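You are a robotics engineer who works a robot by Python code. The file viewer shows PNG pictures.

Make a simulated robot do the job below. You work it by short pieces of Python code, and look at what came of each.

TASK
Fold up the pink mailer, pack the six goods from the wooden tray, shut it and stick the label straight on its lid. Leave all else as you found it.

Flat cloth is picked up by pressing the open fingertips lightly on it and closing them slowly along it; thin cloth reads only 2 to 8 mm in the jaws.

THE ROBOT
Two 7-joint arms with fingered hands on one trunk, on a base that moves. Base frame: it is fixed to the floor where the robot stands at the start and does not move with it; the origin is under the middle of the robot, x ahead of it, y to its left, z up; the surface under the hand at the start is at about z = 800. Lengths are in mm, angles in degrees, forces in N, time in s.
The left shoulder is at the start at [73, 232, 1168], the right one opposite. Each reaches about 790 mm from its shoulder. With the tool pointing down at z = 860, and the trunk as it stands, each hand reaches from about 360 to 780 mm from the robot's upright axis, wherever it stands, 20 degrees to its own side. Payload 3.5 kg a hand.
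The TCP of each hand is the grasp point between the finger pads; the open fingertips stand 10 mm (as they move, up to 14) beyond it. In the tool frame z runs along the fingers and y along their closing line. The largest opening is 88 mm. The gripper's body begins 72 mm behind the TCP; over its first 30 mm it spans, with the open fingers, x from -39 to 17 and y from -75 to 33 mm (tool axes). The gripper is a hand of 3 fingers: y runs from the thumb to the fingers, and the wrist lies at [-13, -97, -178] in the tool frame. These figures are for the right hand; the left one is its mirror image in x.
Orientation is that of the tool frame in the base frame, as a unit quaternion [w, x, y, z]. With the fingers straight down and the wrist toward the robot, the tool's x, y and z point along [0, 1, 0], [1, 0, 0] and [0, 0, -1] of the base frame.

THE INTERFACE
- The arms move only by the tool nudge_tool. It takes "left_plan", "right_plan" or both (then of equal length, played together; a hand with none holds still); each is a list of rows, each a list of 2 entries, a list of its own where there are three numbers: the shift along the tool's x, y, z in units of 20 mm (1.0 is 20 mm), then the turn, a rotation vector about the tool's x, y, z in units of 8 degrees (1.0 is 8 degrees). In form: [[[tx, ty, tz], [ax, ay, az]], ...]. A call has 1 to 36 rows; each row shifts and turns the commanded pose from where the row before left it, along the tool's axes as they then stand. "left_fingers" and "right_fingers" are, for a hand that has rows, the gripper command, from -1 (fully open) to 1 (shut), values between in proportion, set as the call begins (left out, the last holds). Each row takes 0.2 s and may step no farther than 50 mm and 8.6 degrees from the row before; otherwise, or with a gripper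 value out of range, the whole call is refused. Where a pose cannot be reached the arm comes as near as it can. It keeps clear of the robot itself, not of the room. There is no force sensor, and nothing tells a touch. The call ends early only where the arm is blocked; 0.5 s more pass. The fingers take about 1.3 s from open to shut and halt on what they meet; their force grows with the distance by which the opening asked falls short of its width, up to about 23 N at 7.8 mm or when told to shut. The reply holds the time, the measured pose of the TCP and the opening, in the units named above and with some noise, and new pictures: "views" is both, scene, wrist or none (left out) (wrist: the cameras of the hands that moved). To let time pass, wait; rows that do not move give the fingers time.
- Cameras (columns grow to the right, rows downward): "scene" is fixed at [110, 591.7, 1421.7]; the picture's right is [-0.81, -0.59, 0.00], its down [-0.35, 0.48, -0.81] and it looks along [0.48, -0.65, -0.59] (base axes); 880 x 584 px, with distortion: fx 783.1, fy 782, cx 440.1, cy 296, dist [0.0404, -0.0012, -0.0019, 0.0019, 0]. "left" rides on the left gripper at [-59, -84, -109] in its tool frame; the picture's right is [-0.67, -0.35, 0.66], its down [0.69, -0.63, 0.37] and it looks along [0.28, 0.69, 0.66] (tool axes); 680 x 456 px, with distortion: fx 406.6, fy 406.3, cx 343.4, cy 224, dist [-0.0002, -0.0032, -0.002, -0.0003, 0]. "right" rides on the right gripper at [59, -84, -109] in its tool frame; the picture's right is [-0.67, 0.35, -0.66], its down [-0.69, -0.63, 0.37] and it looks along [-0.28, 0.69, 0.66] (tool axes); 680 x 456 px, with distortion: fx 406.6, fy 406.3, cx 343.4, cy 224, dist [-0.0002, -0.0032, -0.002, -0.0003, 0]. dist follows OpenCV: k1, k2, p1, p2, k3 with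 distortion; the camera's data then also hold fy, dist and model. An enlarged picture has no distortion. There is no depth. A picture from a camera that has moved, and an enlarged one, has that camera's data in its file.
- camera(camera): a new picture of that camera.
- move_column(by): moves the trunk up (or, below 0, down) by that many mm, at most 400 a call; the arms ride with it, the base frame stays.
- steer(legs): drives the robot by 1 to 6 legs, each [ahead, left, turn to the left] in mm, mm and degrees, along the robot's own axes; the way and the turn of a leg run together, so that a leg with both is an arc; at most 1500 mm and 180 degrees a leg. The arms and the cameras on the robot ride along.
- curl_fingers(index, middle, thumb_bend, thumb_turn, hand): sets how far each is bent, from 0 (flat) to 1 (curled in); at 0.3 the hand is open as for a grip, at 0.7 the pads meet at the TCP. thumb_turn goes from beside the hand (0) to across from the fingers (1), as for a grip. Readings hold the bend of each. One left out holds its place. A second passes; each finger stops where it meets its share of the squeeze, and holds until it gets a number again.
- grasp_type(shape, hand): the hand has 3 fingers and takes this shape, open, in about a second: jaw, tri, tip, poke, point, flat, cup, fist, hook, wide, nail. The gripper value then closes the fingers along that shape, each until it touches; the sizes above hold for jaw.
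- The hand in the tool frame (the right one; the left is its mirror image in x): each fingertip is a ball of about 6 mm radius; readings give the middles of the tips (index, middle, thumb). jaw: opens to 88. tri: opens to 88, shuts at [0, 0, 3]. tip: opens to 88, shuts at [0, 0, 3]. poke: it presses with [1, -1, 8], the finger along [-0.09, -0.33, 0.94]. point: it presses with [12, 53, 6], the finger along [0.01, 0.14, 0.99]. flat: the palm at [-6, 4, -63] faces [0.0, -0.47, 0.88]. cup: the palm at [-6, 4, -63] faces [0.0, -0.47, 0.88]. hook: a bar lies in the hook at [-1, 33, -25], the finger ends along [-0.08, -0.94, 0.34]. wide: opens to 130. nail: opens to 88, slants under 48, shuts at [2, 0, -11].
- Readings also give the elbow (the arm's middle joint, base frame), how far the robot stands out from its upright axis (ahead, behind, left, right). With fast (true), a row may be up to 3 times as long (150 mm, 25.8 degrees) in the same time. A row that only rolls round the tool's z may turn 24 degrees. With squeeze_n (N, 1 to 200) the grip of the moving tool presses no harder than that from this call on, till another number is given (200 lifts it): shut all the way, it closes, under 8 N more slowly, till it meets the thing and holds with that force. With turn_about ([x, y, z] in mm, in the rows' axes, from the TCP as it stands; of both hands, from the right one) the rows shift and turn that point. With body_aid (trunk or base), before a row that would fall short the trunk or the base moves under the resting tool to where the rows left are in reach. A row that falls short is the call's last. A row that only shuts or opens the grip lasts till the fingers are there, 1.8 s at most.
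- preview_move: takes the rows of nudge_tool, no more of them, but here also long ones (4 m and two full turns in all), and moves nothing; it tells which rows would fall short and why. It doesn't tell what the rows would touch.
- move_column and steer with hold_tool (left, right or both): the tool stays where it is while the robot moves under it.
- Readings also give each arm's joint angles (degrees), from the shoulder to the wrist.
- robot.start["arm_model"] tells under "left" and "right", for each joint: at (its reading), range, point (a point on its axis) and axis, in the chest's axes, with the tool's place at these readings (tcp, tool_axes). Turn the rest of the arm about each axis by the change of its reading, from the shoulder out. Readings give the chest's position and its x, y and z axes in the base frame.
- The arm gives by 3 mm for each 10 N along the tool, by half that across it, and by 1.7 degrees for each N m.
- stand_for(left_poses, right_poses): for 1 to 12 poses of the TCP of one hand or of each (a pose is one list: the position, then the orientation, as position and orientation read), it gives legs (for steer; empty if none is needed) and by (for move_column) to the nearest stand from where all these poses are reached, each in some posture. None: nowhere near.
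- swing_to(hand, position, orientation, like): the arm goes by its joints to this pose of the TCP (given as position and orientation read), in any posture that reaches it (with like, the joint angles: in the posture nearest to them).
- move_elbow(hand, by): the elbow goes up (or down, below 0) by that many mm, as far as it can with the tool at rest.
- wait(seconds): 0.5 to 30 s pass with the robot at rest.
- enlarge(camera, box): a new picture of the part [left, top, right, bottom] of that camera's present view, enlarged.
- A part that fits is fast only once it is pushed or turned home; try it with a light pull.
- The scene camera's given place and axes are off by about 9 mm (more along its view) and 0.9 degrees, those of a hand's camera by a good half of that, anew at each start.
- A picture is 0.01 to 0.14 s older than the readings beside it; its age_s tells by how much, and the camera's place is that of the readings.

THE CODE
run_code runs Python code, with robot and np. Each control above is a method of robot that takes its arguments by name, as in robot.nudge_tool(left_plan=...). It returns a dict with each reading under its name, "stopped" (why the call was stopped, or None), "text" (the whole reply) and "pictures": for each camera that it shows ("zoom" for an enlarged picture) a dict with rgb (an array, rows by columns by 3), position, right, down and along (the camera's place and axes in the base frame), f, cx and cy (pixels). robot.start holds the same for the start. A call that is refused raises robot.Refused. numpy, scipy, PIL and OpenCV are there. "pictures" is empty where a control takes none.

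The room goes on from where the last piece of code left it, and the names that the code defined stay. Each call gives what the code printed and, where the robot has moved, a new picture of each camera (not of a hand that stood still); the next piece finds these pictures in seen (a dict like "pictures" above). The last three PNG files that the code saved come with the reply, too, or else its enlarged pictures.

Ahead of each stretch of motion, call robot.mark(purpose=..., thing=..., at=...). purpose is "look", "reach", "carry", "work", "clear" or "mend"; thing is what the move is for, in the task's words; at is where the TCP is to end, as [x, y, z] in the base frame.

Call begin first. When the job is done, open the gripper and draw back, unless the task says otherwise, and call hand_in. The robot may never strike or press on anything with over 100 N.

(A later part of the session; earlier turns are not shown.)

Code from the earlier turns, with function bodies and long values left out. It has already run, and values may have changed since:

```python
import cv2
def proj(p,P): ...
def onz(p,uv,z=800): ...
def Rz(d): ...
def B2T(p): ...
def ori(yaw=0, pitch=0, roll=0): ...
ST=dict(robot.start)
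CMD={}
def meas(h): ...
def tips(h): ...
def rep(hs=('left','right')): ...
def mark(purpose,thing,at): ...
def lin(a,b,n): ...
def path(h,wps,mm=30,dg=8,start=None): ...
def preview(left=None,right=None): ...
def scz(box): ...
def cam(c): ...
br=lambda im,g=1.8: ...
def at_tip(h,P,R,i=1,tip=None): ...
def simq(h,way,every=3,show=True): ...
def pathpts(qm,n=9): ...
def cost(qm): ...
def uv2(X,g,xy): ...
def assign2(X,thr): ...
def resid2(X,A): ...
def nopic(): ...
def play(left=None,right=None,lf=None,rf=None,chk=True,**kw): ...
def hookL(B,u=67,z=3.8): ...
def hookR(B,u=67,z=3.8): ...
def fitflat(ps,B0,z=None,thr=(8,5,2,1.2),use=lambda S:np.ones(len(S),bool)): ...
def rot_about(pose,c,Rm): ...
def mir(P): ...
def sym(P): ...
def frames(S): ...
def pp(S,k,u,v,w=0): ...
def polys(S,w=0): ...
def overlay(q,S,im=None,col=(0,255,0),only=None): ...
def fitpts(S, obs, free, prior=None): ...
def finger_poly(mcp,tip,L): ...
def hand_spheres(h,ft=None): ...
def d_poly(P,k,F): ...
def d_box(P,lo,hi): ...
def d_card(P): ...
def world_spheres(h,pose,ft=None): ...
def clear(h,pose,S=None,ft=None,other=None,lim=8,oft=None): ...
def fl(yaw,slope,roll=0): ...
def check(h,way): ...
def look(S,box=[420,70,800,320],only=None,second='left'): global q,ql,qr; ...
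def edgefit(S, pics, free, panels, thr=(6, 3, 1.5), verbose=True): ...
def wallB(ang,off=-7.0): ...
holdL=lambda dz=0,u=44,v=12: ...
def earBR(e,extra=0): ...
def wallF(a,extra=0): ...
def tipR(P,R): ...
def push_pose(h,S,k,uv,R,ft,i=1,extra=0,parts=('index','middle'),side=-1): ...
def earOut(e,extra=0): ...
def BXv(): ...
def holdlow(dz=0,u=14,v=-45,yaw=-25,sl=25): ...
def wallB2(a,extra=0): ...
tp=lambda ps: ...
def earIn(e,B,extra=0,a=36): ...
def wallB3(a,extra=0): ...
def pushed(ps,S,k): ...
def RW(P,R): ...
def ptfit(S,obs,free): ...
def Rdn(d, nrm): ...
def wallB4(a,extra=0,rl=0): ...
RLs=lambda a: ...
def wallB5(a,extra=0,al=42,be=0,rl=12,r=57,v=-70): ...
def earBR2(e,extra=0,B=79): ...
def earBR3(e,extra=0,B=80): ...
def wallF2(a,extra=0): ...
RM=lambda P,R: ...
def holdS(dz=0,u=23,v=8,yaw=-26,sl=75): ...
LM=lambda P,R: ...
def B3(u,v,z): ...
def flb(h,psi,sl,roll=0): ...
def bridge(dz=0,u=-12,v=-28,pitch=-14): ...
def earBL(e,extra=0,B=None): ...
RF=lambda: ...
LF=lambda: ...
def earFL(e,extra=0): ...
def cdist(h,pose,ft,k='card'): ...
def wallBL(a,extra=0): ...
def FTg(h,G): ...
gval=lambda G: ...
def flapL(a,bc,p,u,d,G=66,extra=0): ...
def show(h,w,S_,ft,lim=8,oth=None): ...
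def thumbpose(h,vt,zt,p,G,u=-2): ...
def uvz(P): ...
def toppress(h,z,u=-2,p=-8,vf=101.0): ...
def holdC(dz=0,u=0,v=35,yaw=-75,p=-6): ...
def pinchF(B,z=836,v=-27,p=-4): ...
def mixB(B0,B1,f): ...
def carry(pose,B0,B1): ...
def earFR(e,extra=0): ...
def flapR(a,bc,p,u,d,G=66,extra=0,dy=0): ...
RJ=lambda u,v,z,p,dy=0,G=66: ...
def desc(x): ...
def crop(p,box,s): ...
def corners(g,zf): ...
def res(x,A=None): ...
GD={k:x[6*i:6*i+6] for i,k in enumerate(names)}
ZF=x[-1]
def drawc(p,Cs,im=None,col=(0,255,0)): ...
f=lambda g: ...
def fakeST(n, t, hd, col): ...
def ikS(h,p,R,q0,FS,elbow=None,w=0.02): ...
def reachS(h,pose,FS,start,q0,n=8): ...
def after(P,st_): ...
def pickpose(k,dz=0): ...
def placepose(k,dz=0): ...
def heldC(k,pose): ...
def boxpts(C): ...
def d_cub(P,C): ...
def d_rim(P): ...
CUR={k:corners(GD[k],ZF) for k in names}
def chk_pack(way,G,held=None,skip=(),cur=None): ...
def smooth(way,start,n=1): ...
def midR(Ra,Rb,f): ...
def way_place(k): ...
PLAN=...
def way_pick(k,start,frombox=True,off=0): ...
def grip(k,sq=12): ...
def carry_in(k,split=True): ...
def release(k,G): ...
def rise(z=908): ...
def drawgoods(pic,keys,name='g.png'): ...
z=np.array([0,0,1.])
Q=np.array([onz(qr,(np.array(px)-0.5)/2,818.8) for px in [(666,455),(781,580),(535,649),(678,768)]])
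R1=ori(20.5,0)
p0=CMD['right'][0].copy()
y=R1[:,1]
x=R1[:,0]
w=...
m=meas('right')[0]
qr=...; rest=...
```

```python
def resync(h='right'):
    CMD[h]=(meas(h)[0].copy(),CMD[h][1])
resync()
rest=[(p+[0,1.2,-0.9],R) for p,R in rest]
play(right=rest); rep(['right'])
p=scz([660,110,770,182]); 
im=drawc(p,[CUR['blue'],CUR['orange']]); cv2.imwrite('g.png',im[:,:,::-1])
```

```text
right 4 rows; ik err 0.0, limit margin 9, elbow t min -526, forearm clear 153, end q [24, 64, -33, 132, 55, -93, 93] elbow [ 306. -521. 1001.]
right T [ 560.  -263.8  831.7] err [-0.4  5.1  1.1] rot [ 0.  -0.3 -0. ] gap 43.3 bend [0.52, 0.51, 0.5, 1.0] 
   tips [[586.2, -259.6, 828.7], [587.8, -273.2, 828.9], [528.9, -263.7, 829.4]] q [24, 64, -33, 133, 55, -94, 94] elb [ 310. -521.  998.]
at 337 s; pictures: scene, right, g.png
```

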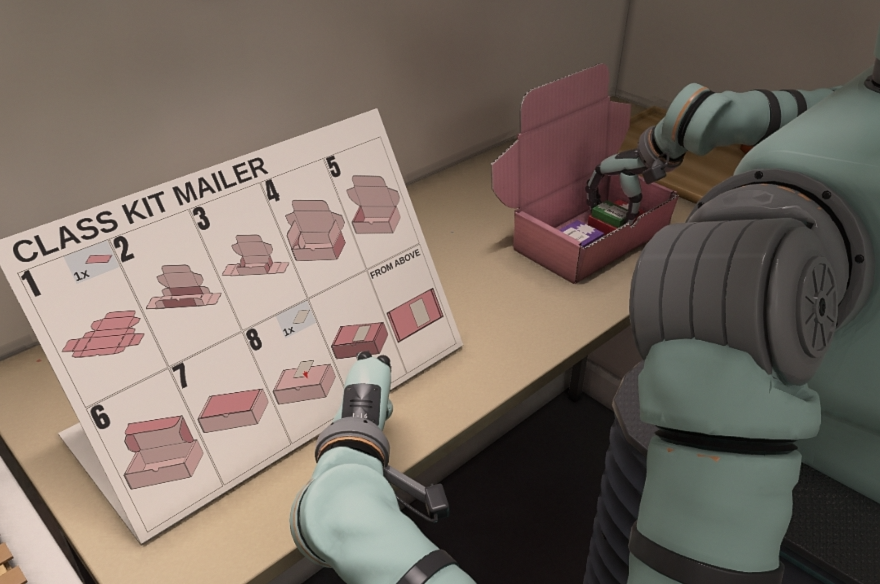

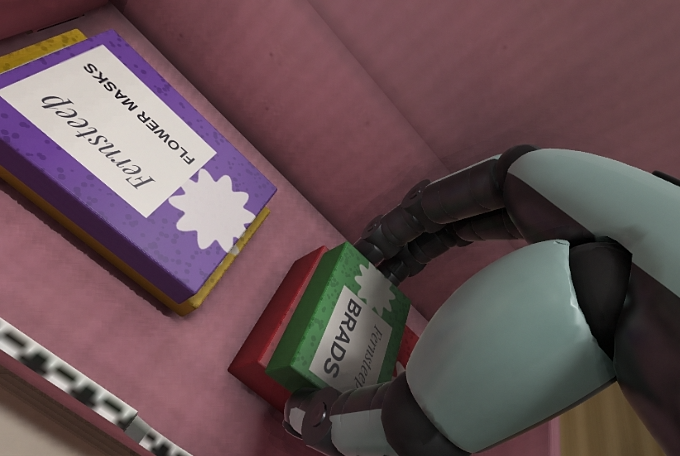

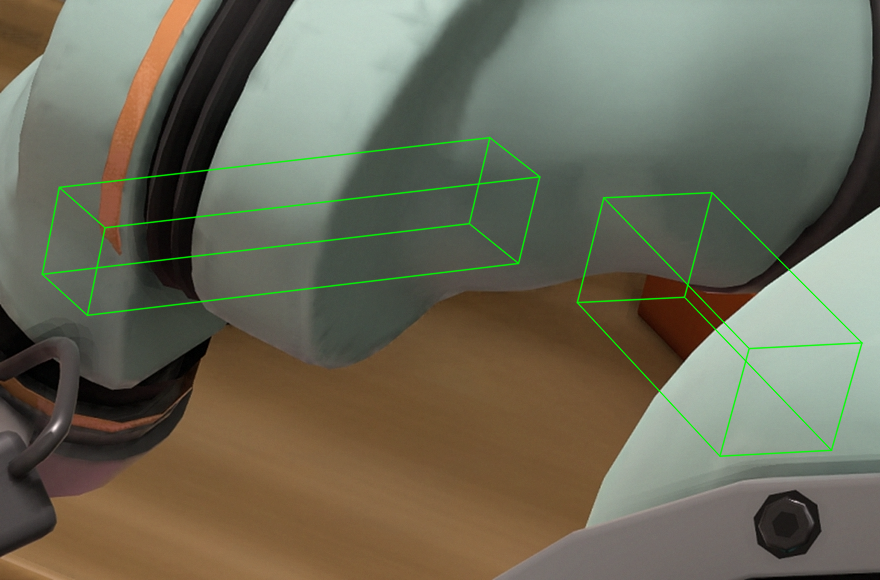

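```python
import re,json
def cmdsync(h='right'):
    t=robot.preview_move(**{h+'_plan':[[[0,0,0],[0,0,0]]]})['text']
    T=np.array(json.loads(re.search(r'\[\[.*\]\]',t).group(0))); Tt=np.array([B2T(a) for a in T])
    ft=RF() if h=='right' else LF(); p,R=CMD[h]; d=(Tt-(p+ft@R.T)).mean(0); print('cmd offset',d.round(1)); return d
d=cmdsync()
CMD['right']=(CMD['right'][0]+d,CMD['right'][1])
c0=np.array([778.75,-429.25,0]); c1=np.array([758.4,-425.8,0]); TRAY=dict(c0=c0,c1=c1,a=1.6)
GD0={k:v.copy() for k,v in GD.items()}
for k in('orange','blue'):
    GD[k][:2]=(c1+Rz(1.6)@(np.array([*GD0[k][:2],0])-c0))[:2]; GD[k][2]=GD0[k][2]+1.6; CUR[k]=corners(GD[k],ZF); print(k,GD[k].round(1))
    PLAN[k]=(PLAN[k][0]+1.6,)+PLAN[k][1:]
d_rim0=d_rim
def d_rim(P): return d_rim0((P-TRAY['c1'])@Rz(TRAY['a'])+TRAY['c0'])
PLAN['orange']=PLAN['orange'][:5]+(-71.5,18.3)
up=rise(); w=up+way_pick('orange',up[-1])
for G in (90,95,100): print(G,chk_pack(w[3:],G,None,skip=('yellow','purple','red','green')))
print(check('right',w)); print([x[0].round() for x in w])
print(chk_pack(way_place('orange'),73+12,'orange'), chk_pack([placepose('orange',d) for d in(0,10,30,60,90)],91,None,skip=('orange',)))
```

```text
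cmd offset [ 0.1  3.5 -3.5]
orange [ 529.7 -633.1  -34.1   72.9   24.9   25.2]
blue [ 619.3 -607.  -116.2  106.8   20.8   21. ]
90 {'rim': 4, 'wall': 12, 'blue': 9, 'orange': 0}
95 {'rim': 4, 'wall': 12, 'lid': 10, 'blue': 7, 'orange': 2}
100 {'rim': 4, 'wall': 12, 'lid': 8, 'blue': 6, 'orange': 4}
right 18 rows; ik err 0.0, limit margin 7, elbow t min -570, forearm clear 155, end q [-18, 68, 19, 97, 67, -63, 54] elbow [ 158. -555. 1041.]
True
[array([ 561., -265.,  835.]), array([ 561., -265.,  855.]), array([ 561., -265.,  882.]), array([ 561., -265.,  908.]), array([ 557., -305.,  910.]), array([ 554., -345.,  912.]), array([ 551., -385.,  913.]), array([ 548., -424.,  913.]), array([ 545., -460.,  909.]), array([ 542., -494.,  903.]), array([ 539., -529.,  897.]), array([ 536., -563.,  891.]), array([ 533., -598.,  885.]), array([ 530., -632.,  880.]), array([ 530., -632.,  860.]), array([ 530., -632.,  844.]), array([ 530., -632.,  834.]), array([ 530., -632.,  828.])]
{'wall': 12, 'F': 9, 'B': 7, 'lid': 7, 'green': -5, 'h/green': 0, 'h/red': 0} {'F': 6, 'B': 5, 'lid': 5, 'green': -4}
at 337 s; pictures: scene
```

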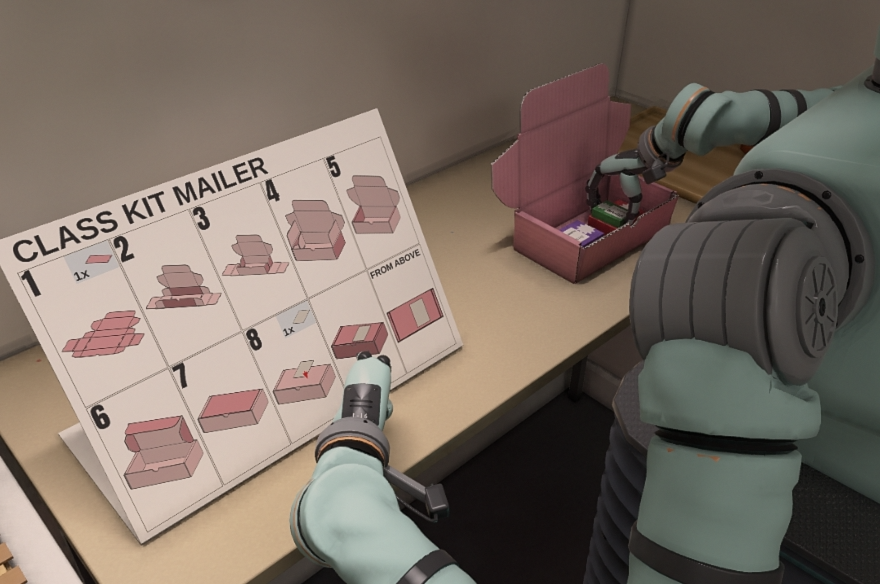

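```python
m=meas('right'); mark('clear','green good',m[0]+[0,0,80])
play(right=[(CMD['right'][0]+[0,0.8,4.6],CMD['right'][1])],rf=gval(69),chk=False); CUR['green']=heldC('green',m); print(ST['right_finger_gap'])
up=rise(); w=up+way_pick('orange',up[-1])
mark('reach','orange good',w[-1][0])
play(right=w[:3]); play(right=w[3:-4],rf=gval(100)); rep(['right']); cmdsync()
qr=cam('right'); drawgoods(qr,['orange','blue'])
```

```text
46.8
right 3 rows; ik err 0.0, limit margin 7, elbow t min -525, forearm clear 156, end q [29, 69, -29, 137, 67, -100, 98] elbow [ 325. -525. 1030.]
right 11 rows; ik err 0.0, limit margin 6, elbow t min -569, forearm clear 191, end q [-21, 71, 28, 101, 74, -70, 56] elbow [ 155. -561. 1060.]
right T [ 531.7 -630.3  881.4] err [1.5 1.9 1.9] rot [0.3 0.1 0. ] gap 86.6 bend [0.31, 0.3, 0.33, 0.97] 
   tips [[575.6, -651.9, 879.2], [569.3, -663.6, 877.8], [488.9, -603.5, 880.6]] q [-25, 76, 27, 101, 75, -66, 58] elb [ 157. -566. 1086.]
cmd offset [-0.5 -0.2  0.6]
at 342 s; pictures: scene, right, g.png
```

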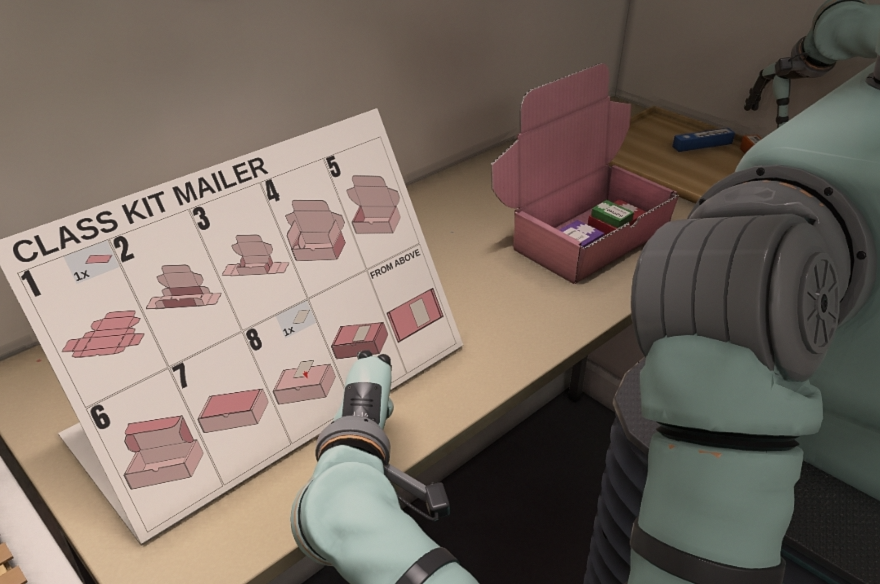

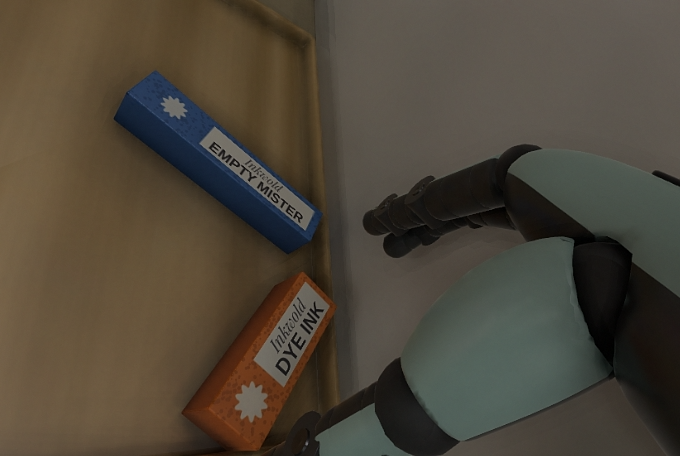

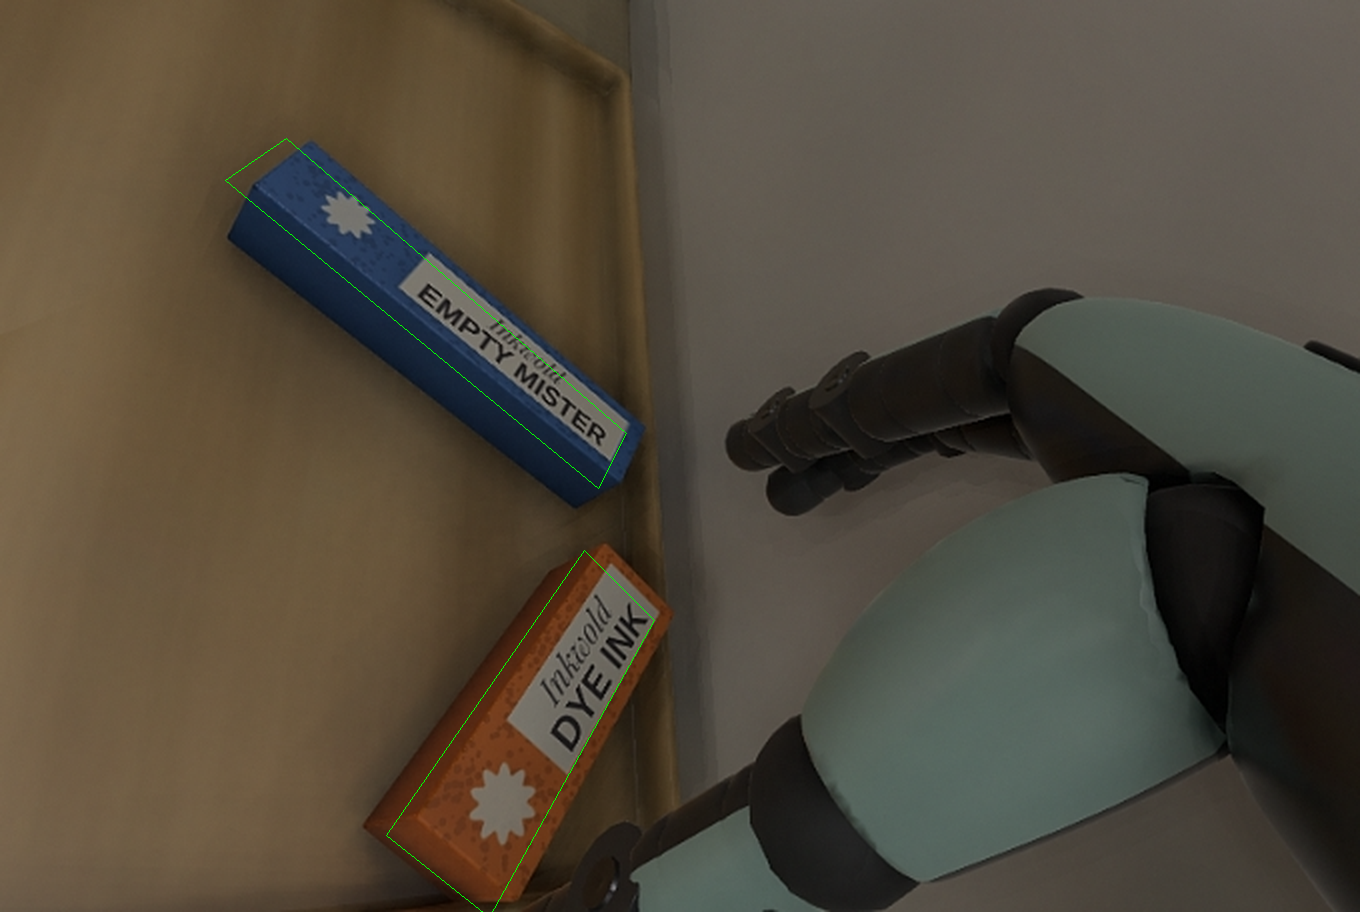

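```python
from scipy.optimize import least_squares
def refit(k,pic,top,bot=()):
    g=GD[k].copy()
    def res(a):
        g[:3]=a; C=corners(g,ZF); uv=proj(pic,C); r=[]
        for px in top: e=uv[:4]-(np.array(px)-0.5)/2; r+=list(e[np.argmin(np.linalg.norm(e,axis=1))])
        for px in bot: e=uv[4:]-(np.array(px)-0.5)/2; r+=list(e[np.argmin(np.linalg.norm(e,axis=1))])
        return np.array(r)
    s=least_squares(res,GD[k][:3]+[0,-4,0]); GD[k][:3]=s.x; CUR[k]=corners(GD[k],ZF); print(k,s.x.round(1),'res',np.abs(s.fun).max().round(1))
refit('orange',qr,[(604,543),(671,612),(408,815),(515,902)],[(364,827)])
refit('blue',qr,[(312,141),(253,184),(644,425),(620,481)],[(228,237),(577,507)])
print('rim',[onz(qr,(np.array(px)-0.5)/2,813.5).round(1) for px in [(622,78),(500,8),(640,380),(665,790),(430,910)]])
drawgoods(qr,['orange','blue'])
rep(['right'])
```

```text
orange [ 532.4 -638.   -34.5] res 3.1
blue [ 622.5 -612.8 -115. ] res 1.2
rim [array([ 768.5, -670.9,  813.5]), array([ 763.1, -619.1,  813.5]), array([ 634.6, -675.1,  813.5]), array([ 516. , -679.1,  813.5]), array([ 494. , -619.5,  813.5])]
right T [ 531.7 -630.3  881.4] err [1.5 1.9 1.9] rot [0.3 0.1 0. ] gap 86.6 bend [0.31, 0.3, 0.33, 0.97] 
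   tips [[575.6, -651.9, 879.2], [569.3, -663.6, 877.8], [488.9, -603.5, 880.6]] q [-25, 76, 27, 101, 75, -66, 58] elb [ 157. -566. 1086.]
at 342 s; pictures: g.png
```

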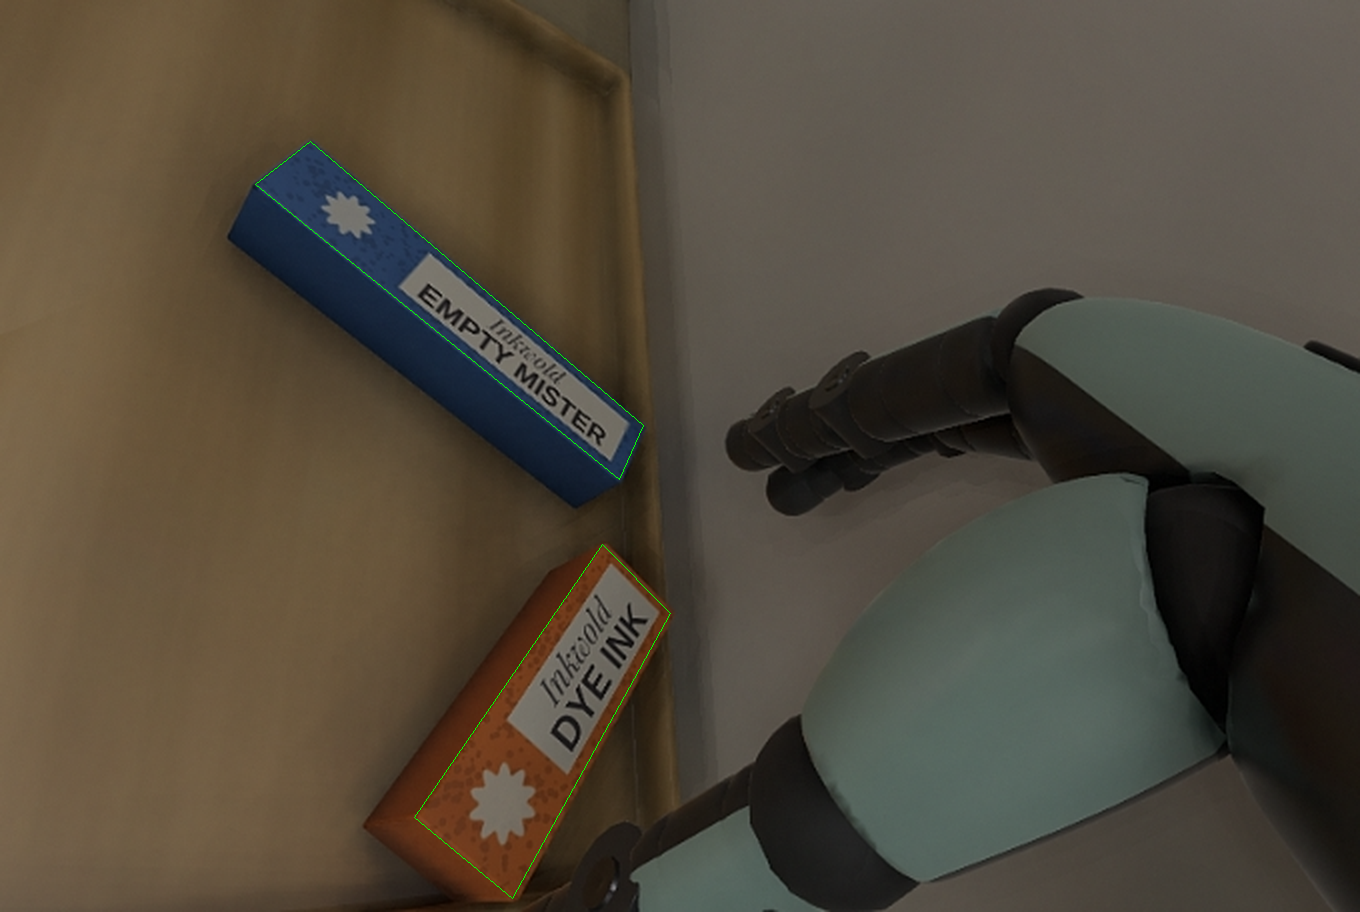

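```python
print('wall',[onz(qr,(np.array(px)-0.5)/2,800).round(1) for px in [(671,110),(700,550),(717,770),(660,10)]])
TRAY['c1']=np.array([759.5,-431,0]); TRAY['a']=1.9
PLAN['orange']=(-31.4,72.9,827.5,1.0,-3,-71.5,18.3)
for off in (0,-2,-3):
  for G in (93,96,100):
    g=pickpose('orange'); ww=[(pickpose('orange',d)[0]+g[1][:,1]*off,g[1]) for d in (32,16,6,0)]
    print(off,G,chk_pack(ww,G,None), [(ww[-1][0]+g[1]@f).round(0).tolist() for f in FTg('right',G)])
print(chk_pack(way_place('orange'),73+12,'orange'), chk_pack([placepose('orange',d) for d in(0,10,30,60,90)],91,None,skip=('orange',)))
z_=robot.enlarge(camera='right',box=[260,160,460,420])
```

```text
wall [array([ 790.2, -707.5,  800. ]), array([ 589.2, -708.4,  800. ]), array([ 522.8, -709.7,  800. ]), array([ 854.2, -704.5,  800. ])]
0 93 {'rim': 4, 'wall': 8, 'blue': 9, 'orange': 2} [[575.0, -656.0, 825.0], [568.0, -668.0, 824.0], [494.0, -612.0, 826.0]]
0 96 {'rim': 4, 'wall': 8, 'blue': 8, 'orange': 3} [[577.0, -657.0, 825.0], [570.0, -669.0, 824.0], [492.0, -611.0, 826.0]]
0 100 {'rim': 4, 'wall': 8, 'blue': 6, 'orange': 4} [[578.0, -658.0, 825.0], [571.0, -670.0, 824.0], [491.0, -610.0, 826.0]]
-2 93 {'rim': 4, 'wall': 9, 'orange': 1} [[574.0, -655.0, 825.0], [567.0, -667.0, 824.0], [492.0, -611.0, 826.0]]
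-2 96 {'rim': 4, 'wall': 9, 'blue': 10, 'orange': 2} [[575.0, -656.0, 825.0], [568.0, -668.0, 824.0], [491.0, -610.0, 826.0]]
-2 100 {'rim': 4, 'wall': 9, 'blue': 8, 'orange': 3} [[577.0, -657.0, 825.0], [570.0, -669.0, 824.0], [489.0, -609.0, 826.0]]
-3 93 {'rim': 4, 'wall': 9, 'orange': 0} [[573.0, -654.0, 825.0], [566.0, -667.0, 824.0], [491.0, -610.0, 826.0]]
-3 96 {'rim': 4, 'wall': 9, 'orange': 1} [[574.0, -655.0, 825.0], [567.0, -667.0, 824.0], [490.0, -610.0, 826.0]]
-3 100 {'rim': 4, 'wall': 9, 'blue': 9, 'orange': 2} [[576.0, -656.0, 825.0], [569.0, -668.0, 824.0], [488.0, -609.0, 826.0]]
{'wall': 8, 'F': 9, 'B': 7, 'lid': 7, 'h/green': 4, 'h/red': 0} {'F': 6, 'B': 5, 'lid': 5}
at 342 s; pictures: 585_zoom.png
```

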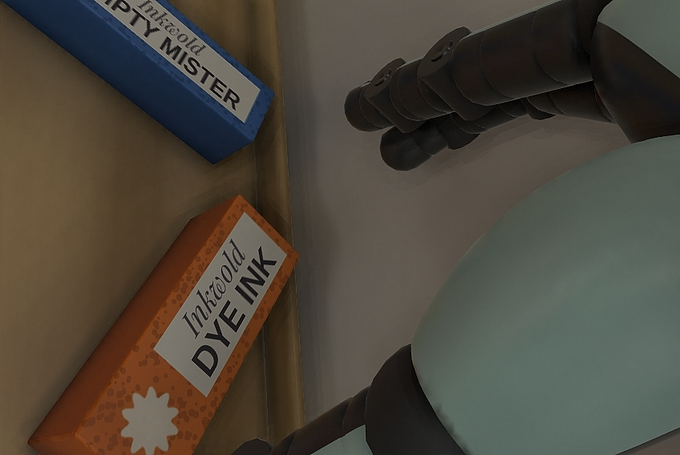

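```python
PLAN['orange']=(-31.4,72.9,828.0,1.0,-3,-71.5,18.3)
CMD['right']=(CMD['right'][0]+[-0.5,-0.2,0.6],CMD['right'][1])
g=pickpose('orange'); ww=[(pickpose('orange',d)[0]-g[1][:,1]*o,g[1]) for d,o in ((34,2),(18,1.5),(7,1),(0,0.7))]
mark('reach','orange good',g[0]); play(right=ww); rep(['right'])
e=meas('right')[0]-CMD['right'][0]
ok=abs(e[2])<3 and grip('orange'); print(ok)
qr=cam('right'); drawgoods(qr,['orange','blue'])
```

```text
right 4 rows; ik err 0.0, limit margin 44, elbow t min -565, forearm clear 163, end q [-18, 71, 17, 96, 67, -60, 55] elbow [ 162. -560. 1052.]
right T [ 533.5 -634.4  828.9] err [0.7 1.5 0.9] rot [ 0.2 -0.   0. ] gap 86.6 bend [0.31, 0.3, 0.33, 0.97] 
   tips [[577.4, -655.9, 826.9], [571.1, -667.6, 825.5], [490.7, -607.6, 828.0]] q [-19, 71, 18, 97, 67, -60, 56] elb [ 160. -563. 1056.]
orange gap 68.9 [[5.1, 41.2, 3.2], [-9.8, 40.3, 2.4], [-0.5, -39.9, 3.1]] [0.4 1.5 1. ]
True
at 344 s; pictures: scene, right, g.png
```

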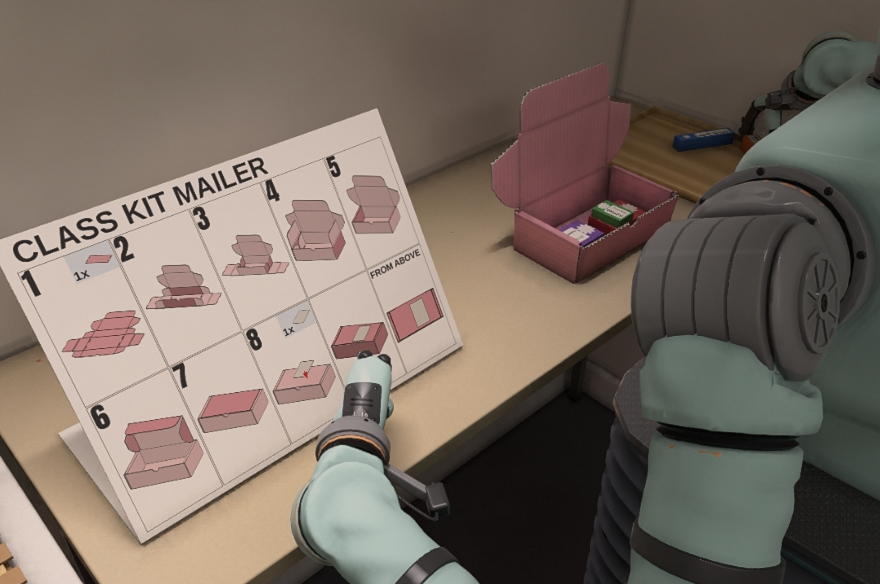

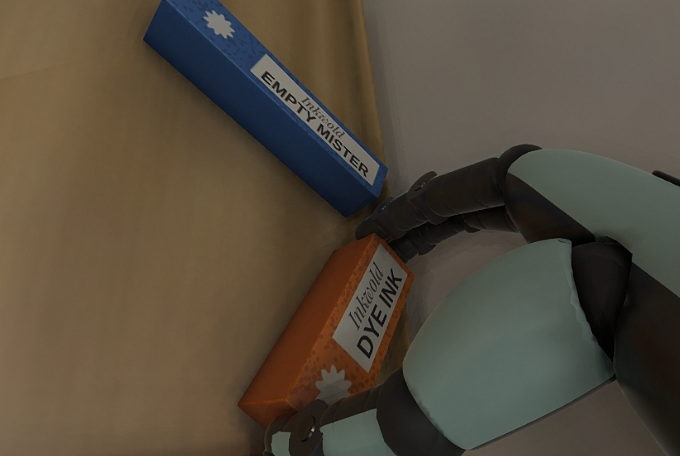

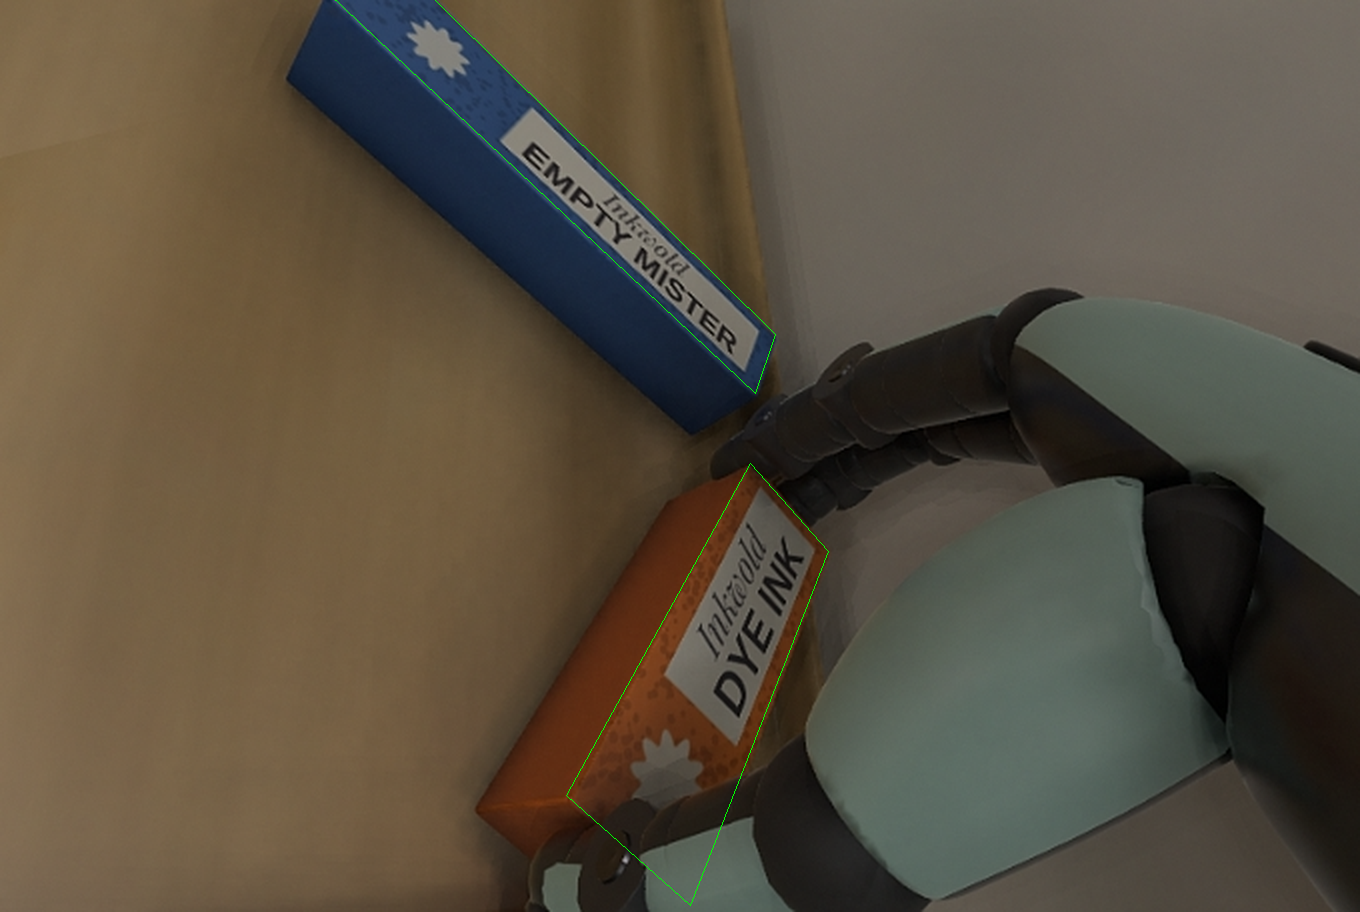

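```python
rest=carry_in('orange'); rep(['right']); cmdsync()
CUR['orange']=heldC('orange',meas('right'))
qr=cam('right'); drawgoods(qr,['purple','red','green','orange'])
print([r[0].round(1) for r in rest])
p=scz([560,130,690,250])
```

```text
right 14 rows; ik err 0.0, limit margin 7, elbow t min -572, forearm clear 169, end q [22, 72, -20, 136, 69, -95, 90] elbow [ 295. -541. 1042.]
gap 67.6
right T [ 560.5 -296.6  892.8] err [0.5 1.5 0. ] rot [ 0.2 -0.1 -0. ] gap 67.6 bend [0.38, 0.38, 0.41, 0.99] 
   tips [[601.8, -292.1, 889.7], [600.7, -306.9, 890.5], [520.6, -296.0, 890.0]] q [24, 75, -24, 136, 68, -92, 92] elb [ 301. -546. 1061.]
cmd offset [1.  0.5 0.3]
[array([ 560. , -298.1,  873.5]), array([ 560. , -298.1,  857. ]), array([ 560. , -298.1,  847.4]), array([ 560. , -298.1,  843.3])]
at 348 s; pictures: scene, right, g.png
```

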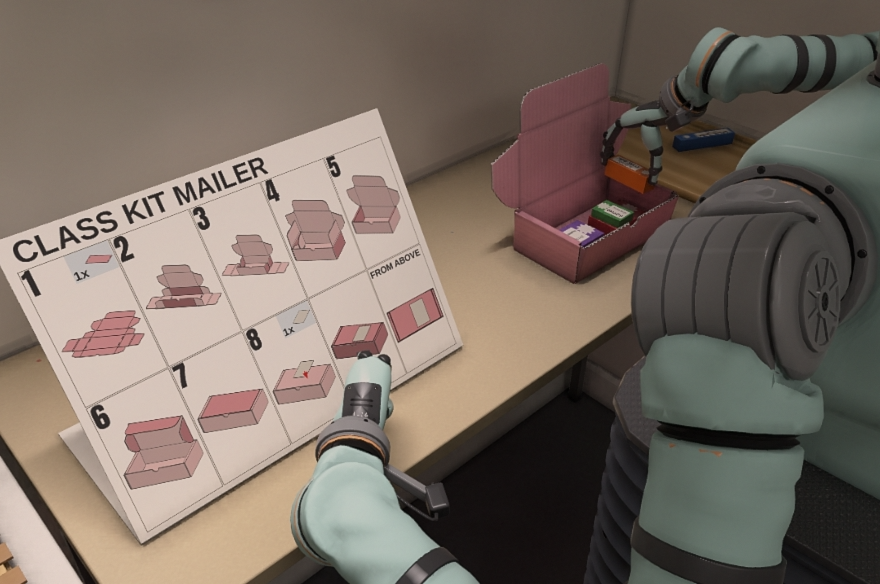

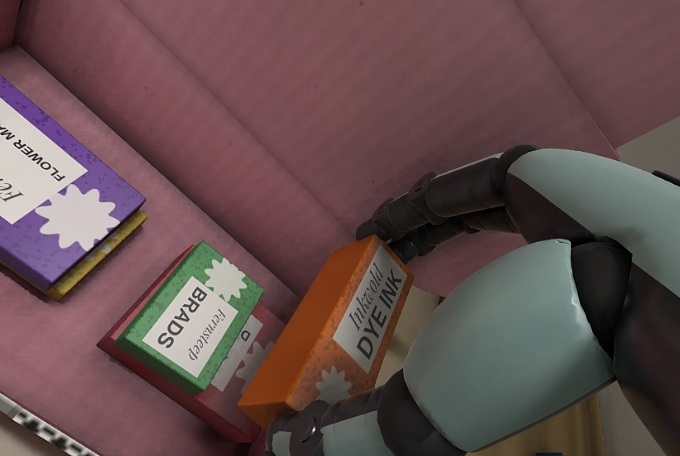

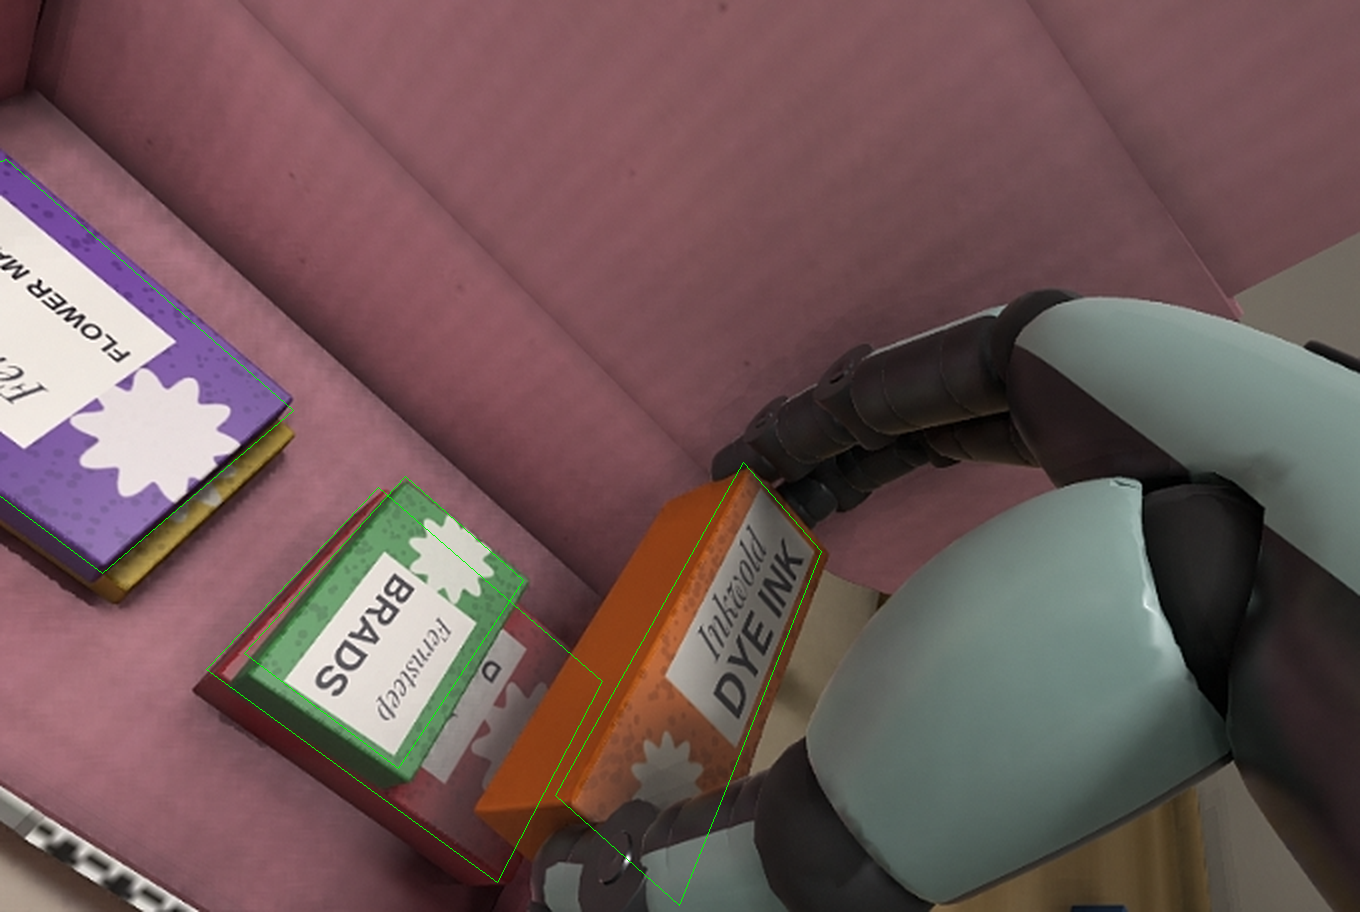

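```python
rest=[(p+[-0.5,-1.0,0.7],R) for p,R in rest]
play(right=rest); rep(['right']); cmdsync()
PLAN['blue']=(-25,20.8,818,0,-2,37,22.2)
up=rise(); w=up+way_pick('blue',up[-1])
for G in (50,91): print(G,chk_pack(w,G,None,skip=('yellow','purple','red','green','orange')))
print(check('right',w)); print([x[0].round() for x in w])
```

```text
right 4 rows; ik err 0.0, limit margin 9, elbow t min -543, forearm clear 174, end q [19, 70, -27, 132, 57, -86, 88] elbow [ 287. -538. 1028.]
right T [ 558.7 -299.1  845. ] err [-0.9 -0.1  1. ] rot [ 0.2 -0.1 -0. ] gap 67.5 bend [0.38, 0.38, 0.42, 0.99] 
   tips [[599.9, -294.6, 841.9], [598.8, -309.5, 842.7], [518.8, -298.5, 842.2]] q [19, 70, -27, 133, 57, -87, 89] elb [ 285. -538. 1029.]
cmd offset [1.  0.3 0.1]
50 {'blue': 7}
91 {'F': 6, 'B': 6, 'lid': 6}
right 17 rows; ik err 0.0, limit margin 7, elbow t min -571, forearm clear 123, end q [7, 72, -3, 83, 69, -58, 48] elbow [ 248. -552. 1041.]
True
[array([ 560., -299.,  850.]), array([ 560., -299.,  866.]), array([ 560., -299.,  888.]), array([ 560., -299.,  908.]), array([ 557., -331.,  910.]), array([ 554., -362.,  912.]), array([ 551., -394.,  913.]), array([ 552., -426.,  912.]), array([ 563., -462.,  906.]), array([ 578., -500.,  897.]), array([ 593., -537.,  888.]), array([ 608., -575.,  879.]), array([ 623., -612.,  870.]), array([ 623., -612.,  850.]), array([ 623., -612.,  834.]), array([ 623., -612.,  824.]), array([ 623., -612.,  818.])]
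at 349 s; pictures: scene, right
```

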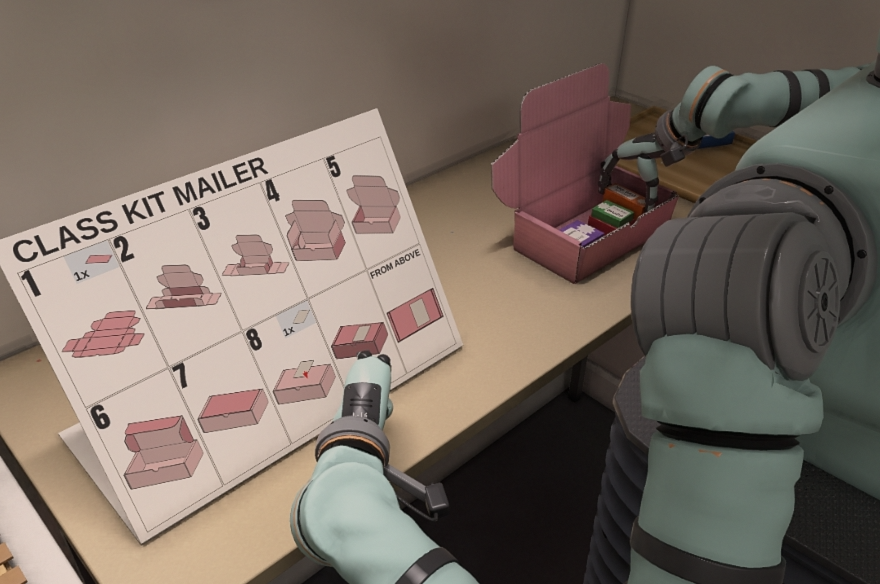

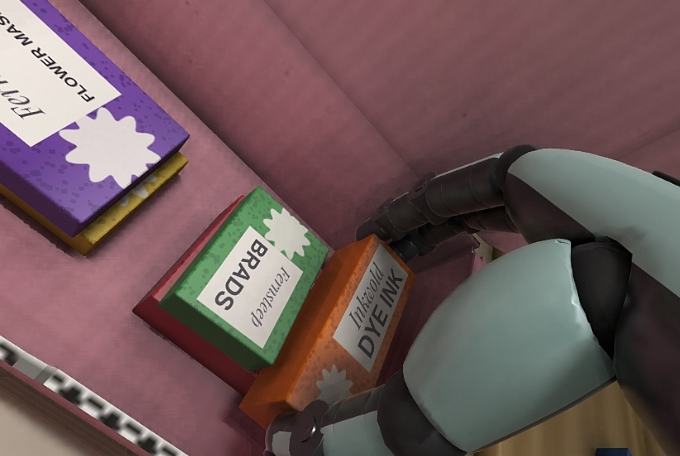

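```python
release('orange',92)
play(right=w[:3])
mark('reach','blue good',w[-1][0])
play(right=w[3:-3],rf=gval(48)); rep(['right']); cmdsync(); rest=w[-3:]
qr=cam('right'); drawgoods(qr,['blue'])
```

```text
gap 78.6
right 3 rows; ik err 0.0, limit margin 8, elbow t min -545, forearm clear 179, end q [23, 75, -24, 136, 67, -90, 91] elbow [ 297. -545. 1057.]
right 11 rows; ik err 0.0, limit margin 7, elbow t min -571, forearm clear 153, end q [6, 76, -1, 85, 73, -62, 50] elbow [ 245. -558. 1059.]
right T [ 622.9 -613.   851.3] err [-0.  -1.1  1.3] rot [0.1 0.1 0. ] gap 35.2 bend [0.54, 0.54, 0.55, 1.0] 
   tips [[646.6, -618.4, 847.8], [642.0, -631.2, 847.7], [601.2, -602.9, 848.0]] q [5, 80, -5, 86, 75, -58, 52] elb [ 246. -565. 1080.]
cmd offset [-0.5  0.   0.4]
at 353 s; pictures: scene, right, g.png
```

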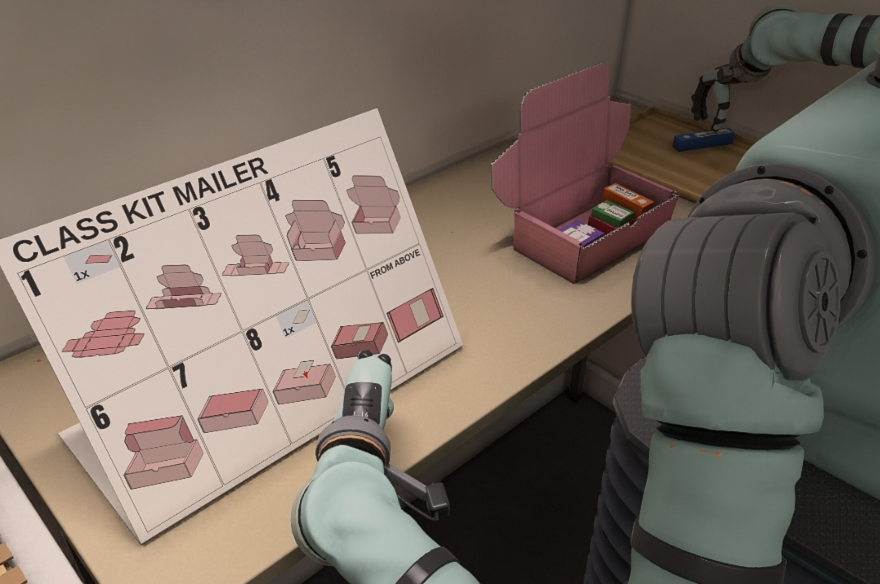

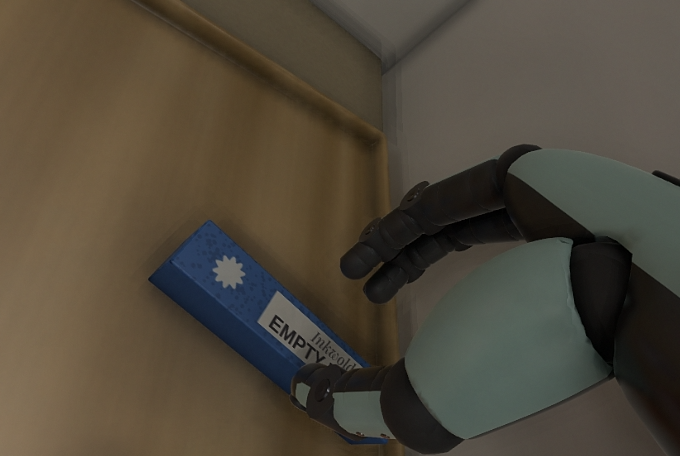

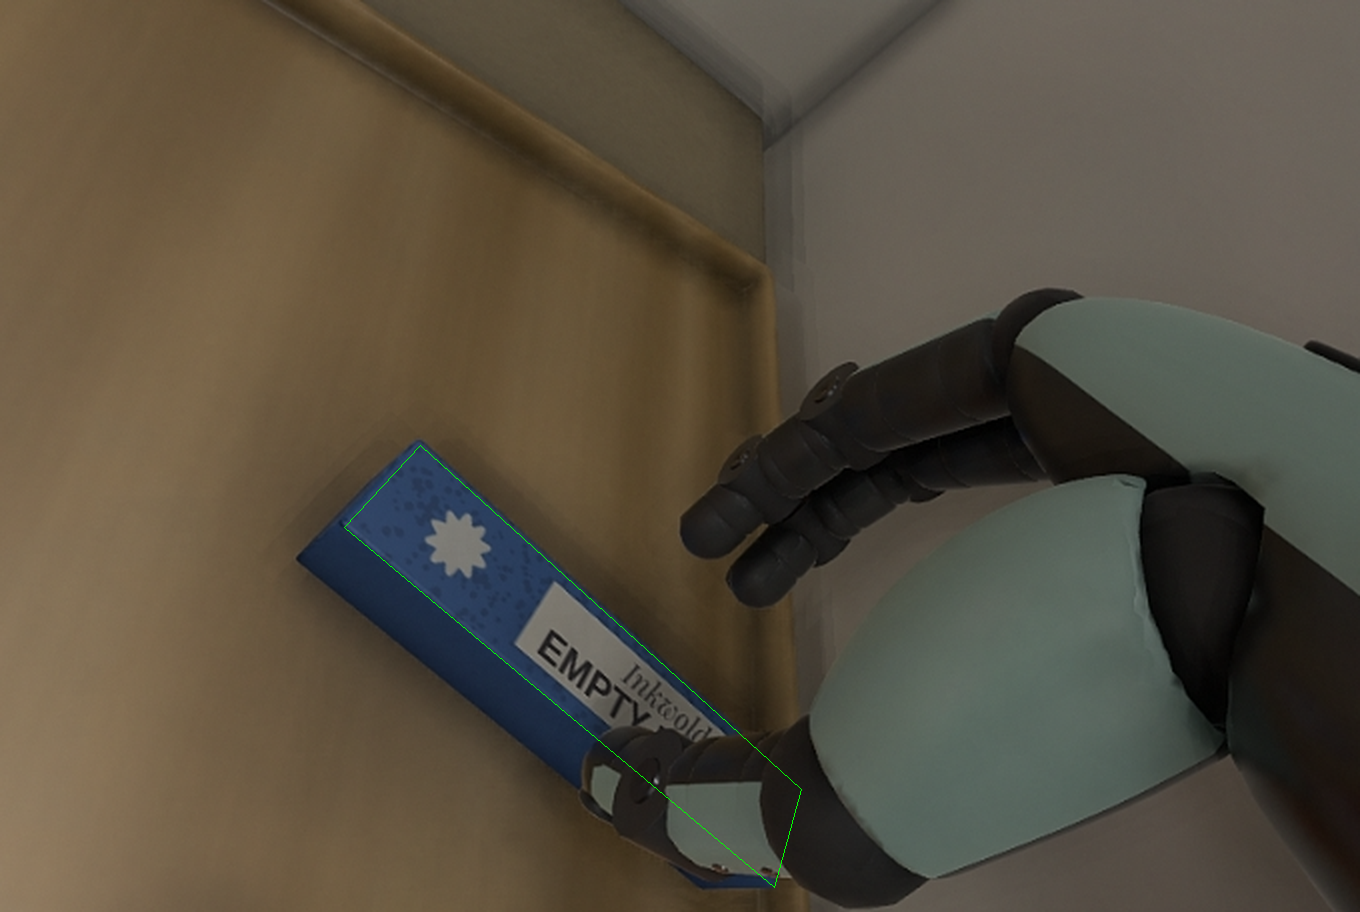

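```python
play(right=rest); rep(['right'])
e=meas('right')[0]-CMD['right'][0]
ok=abs(e[2])<3 and grip('blue'); print(ok)
if ok:
    wc=way_place('blue'); c=chk_pack(wc,20.8+12,'blue'); print(c)
    rest=carry_in('blue'); rep(['right']); d=cmdsync()
    CUR['blue']=heldC('blue',meas('right'))
    qr=cam('right'); drawgoods(qr,['purple','green','blue'])
```

```text
right 3 rows; ik err 0.0, limit margin 60, elbow t min -559, forearm clear 125, end q [8, 75, -8, 82, 70, -55, 50] elbow [ 250. -556. 1054.]
right T [ 622.5 -611.2  817.7] err [-0.4  0.7 -0.3] rot [0.1 0.1 0. ] gap 35.2 bend [0.54, 0.54, 0.55, 1.0] 
   tips [[646.2, -616.7, 814.2], [641.5, -629.5, 814.1], [600.8, -601.1, 814.4]] q [7, 76, -7, 84, 70, -55, 51] elb [ 248. -559. 1058.]
blue gap 18.6 [[5.1, 13.4, 3.2], [-8.8, 13.6, 3.4], [-0.4, -16.0, 1.9]] [-0.5  0.7 -0.2]
True
{'purple': 3, 'h/green': 2, 'h/purple': 0, 'h/red': 4}
right 16 rows; ik err 0.0, limit margin 6, elbow t min -572, forearm clear 133, end q [42, 55, -41, 135, 71, -119, 112] elbow [ 384. -469. 1001.]
gap 17.5
right T [ 562.6 -191.4  890.9] err [ 0.1 -0.8 -0.1] rot [ 0.   0.  -0.2] gap 17.5 bend [0.63, 0.63, 0.62, 1.0] 
   tips [[576.1, -186.5, 887.7], [576.0, -200.4, 887.5], [548.1, -190.6, 888.4]] q [45, 57, -43, 136, 73, -118, 115] elb [ 392. -474. 1013.]
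cmd offset [1.2 0.2 0.3]
at 359 s; pictures: scene, right, g.png
```

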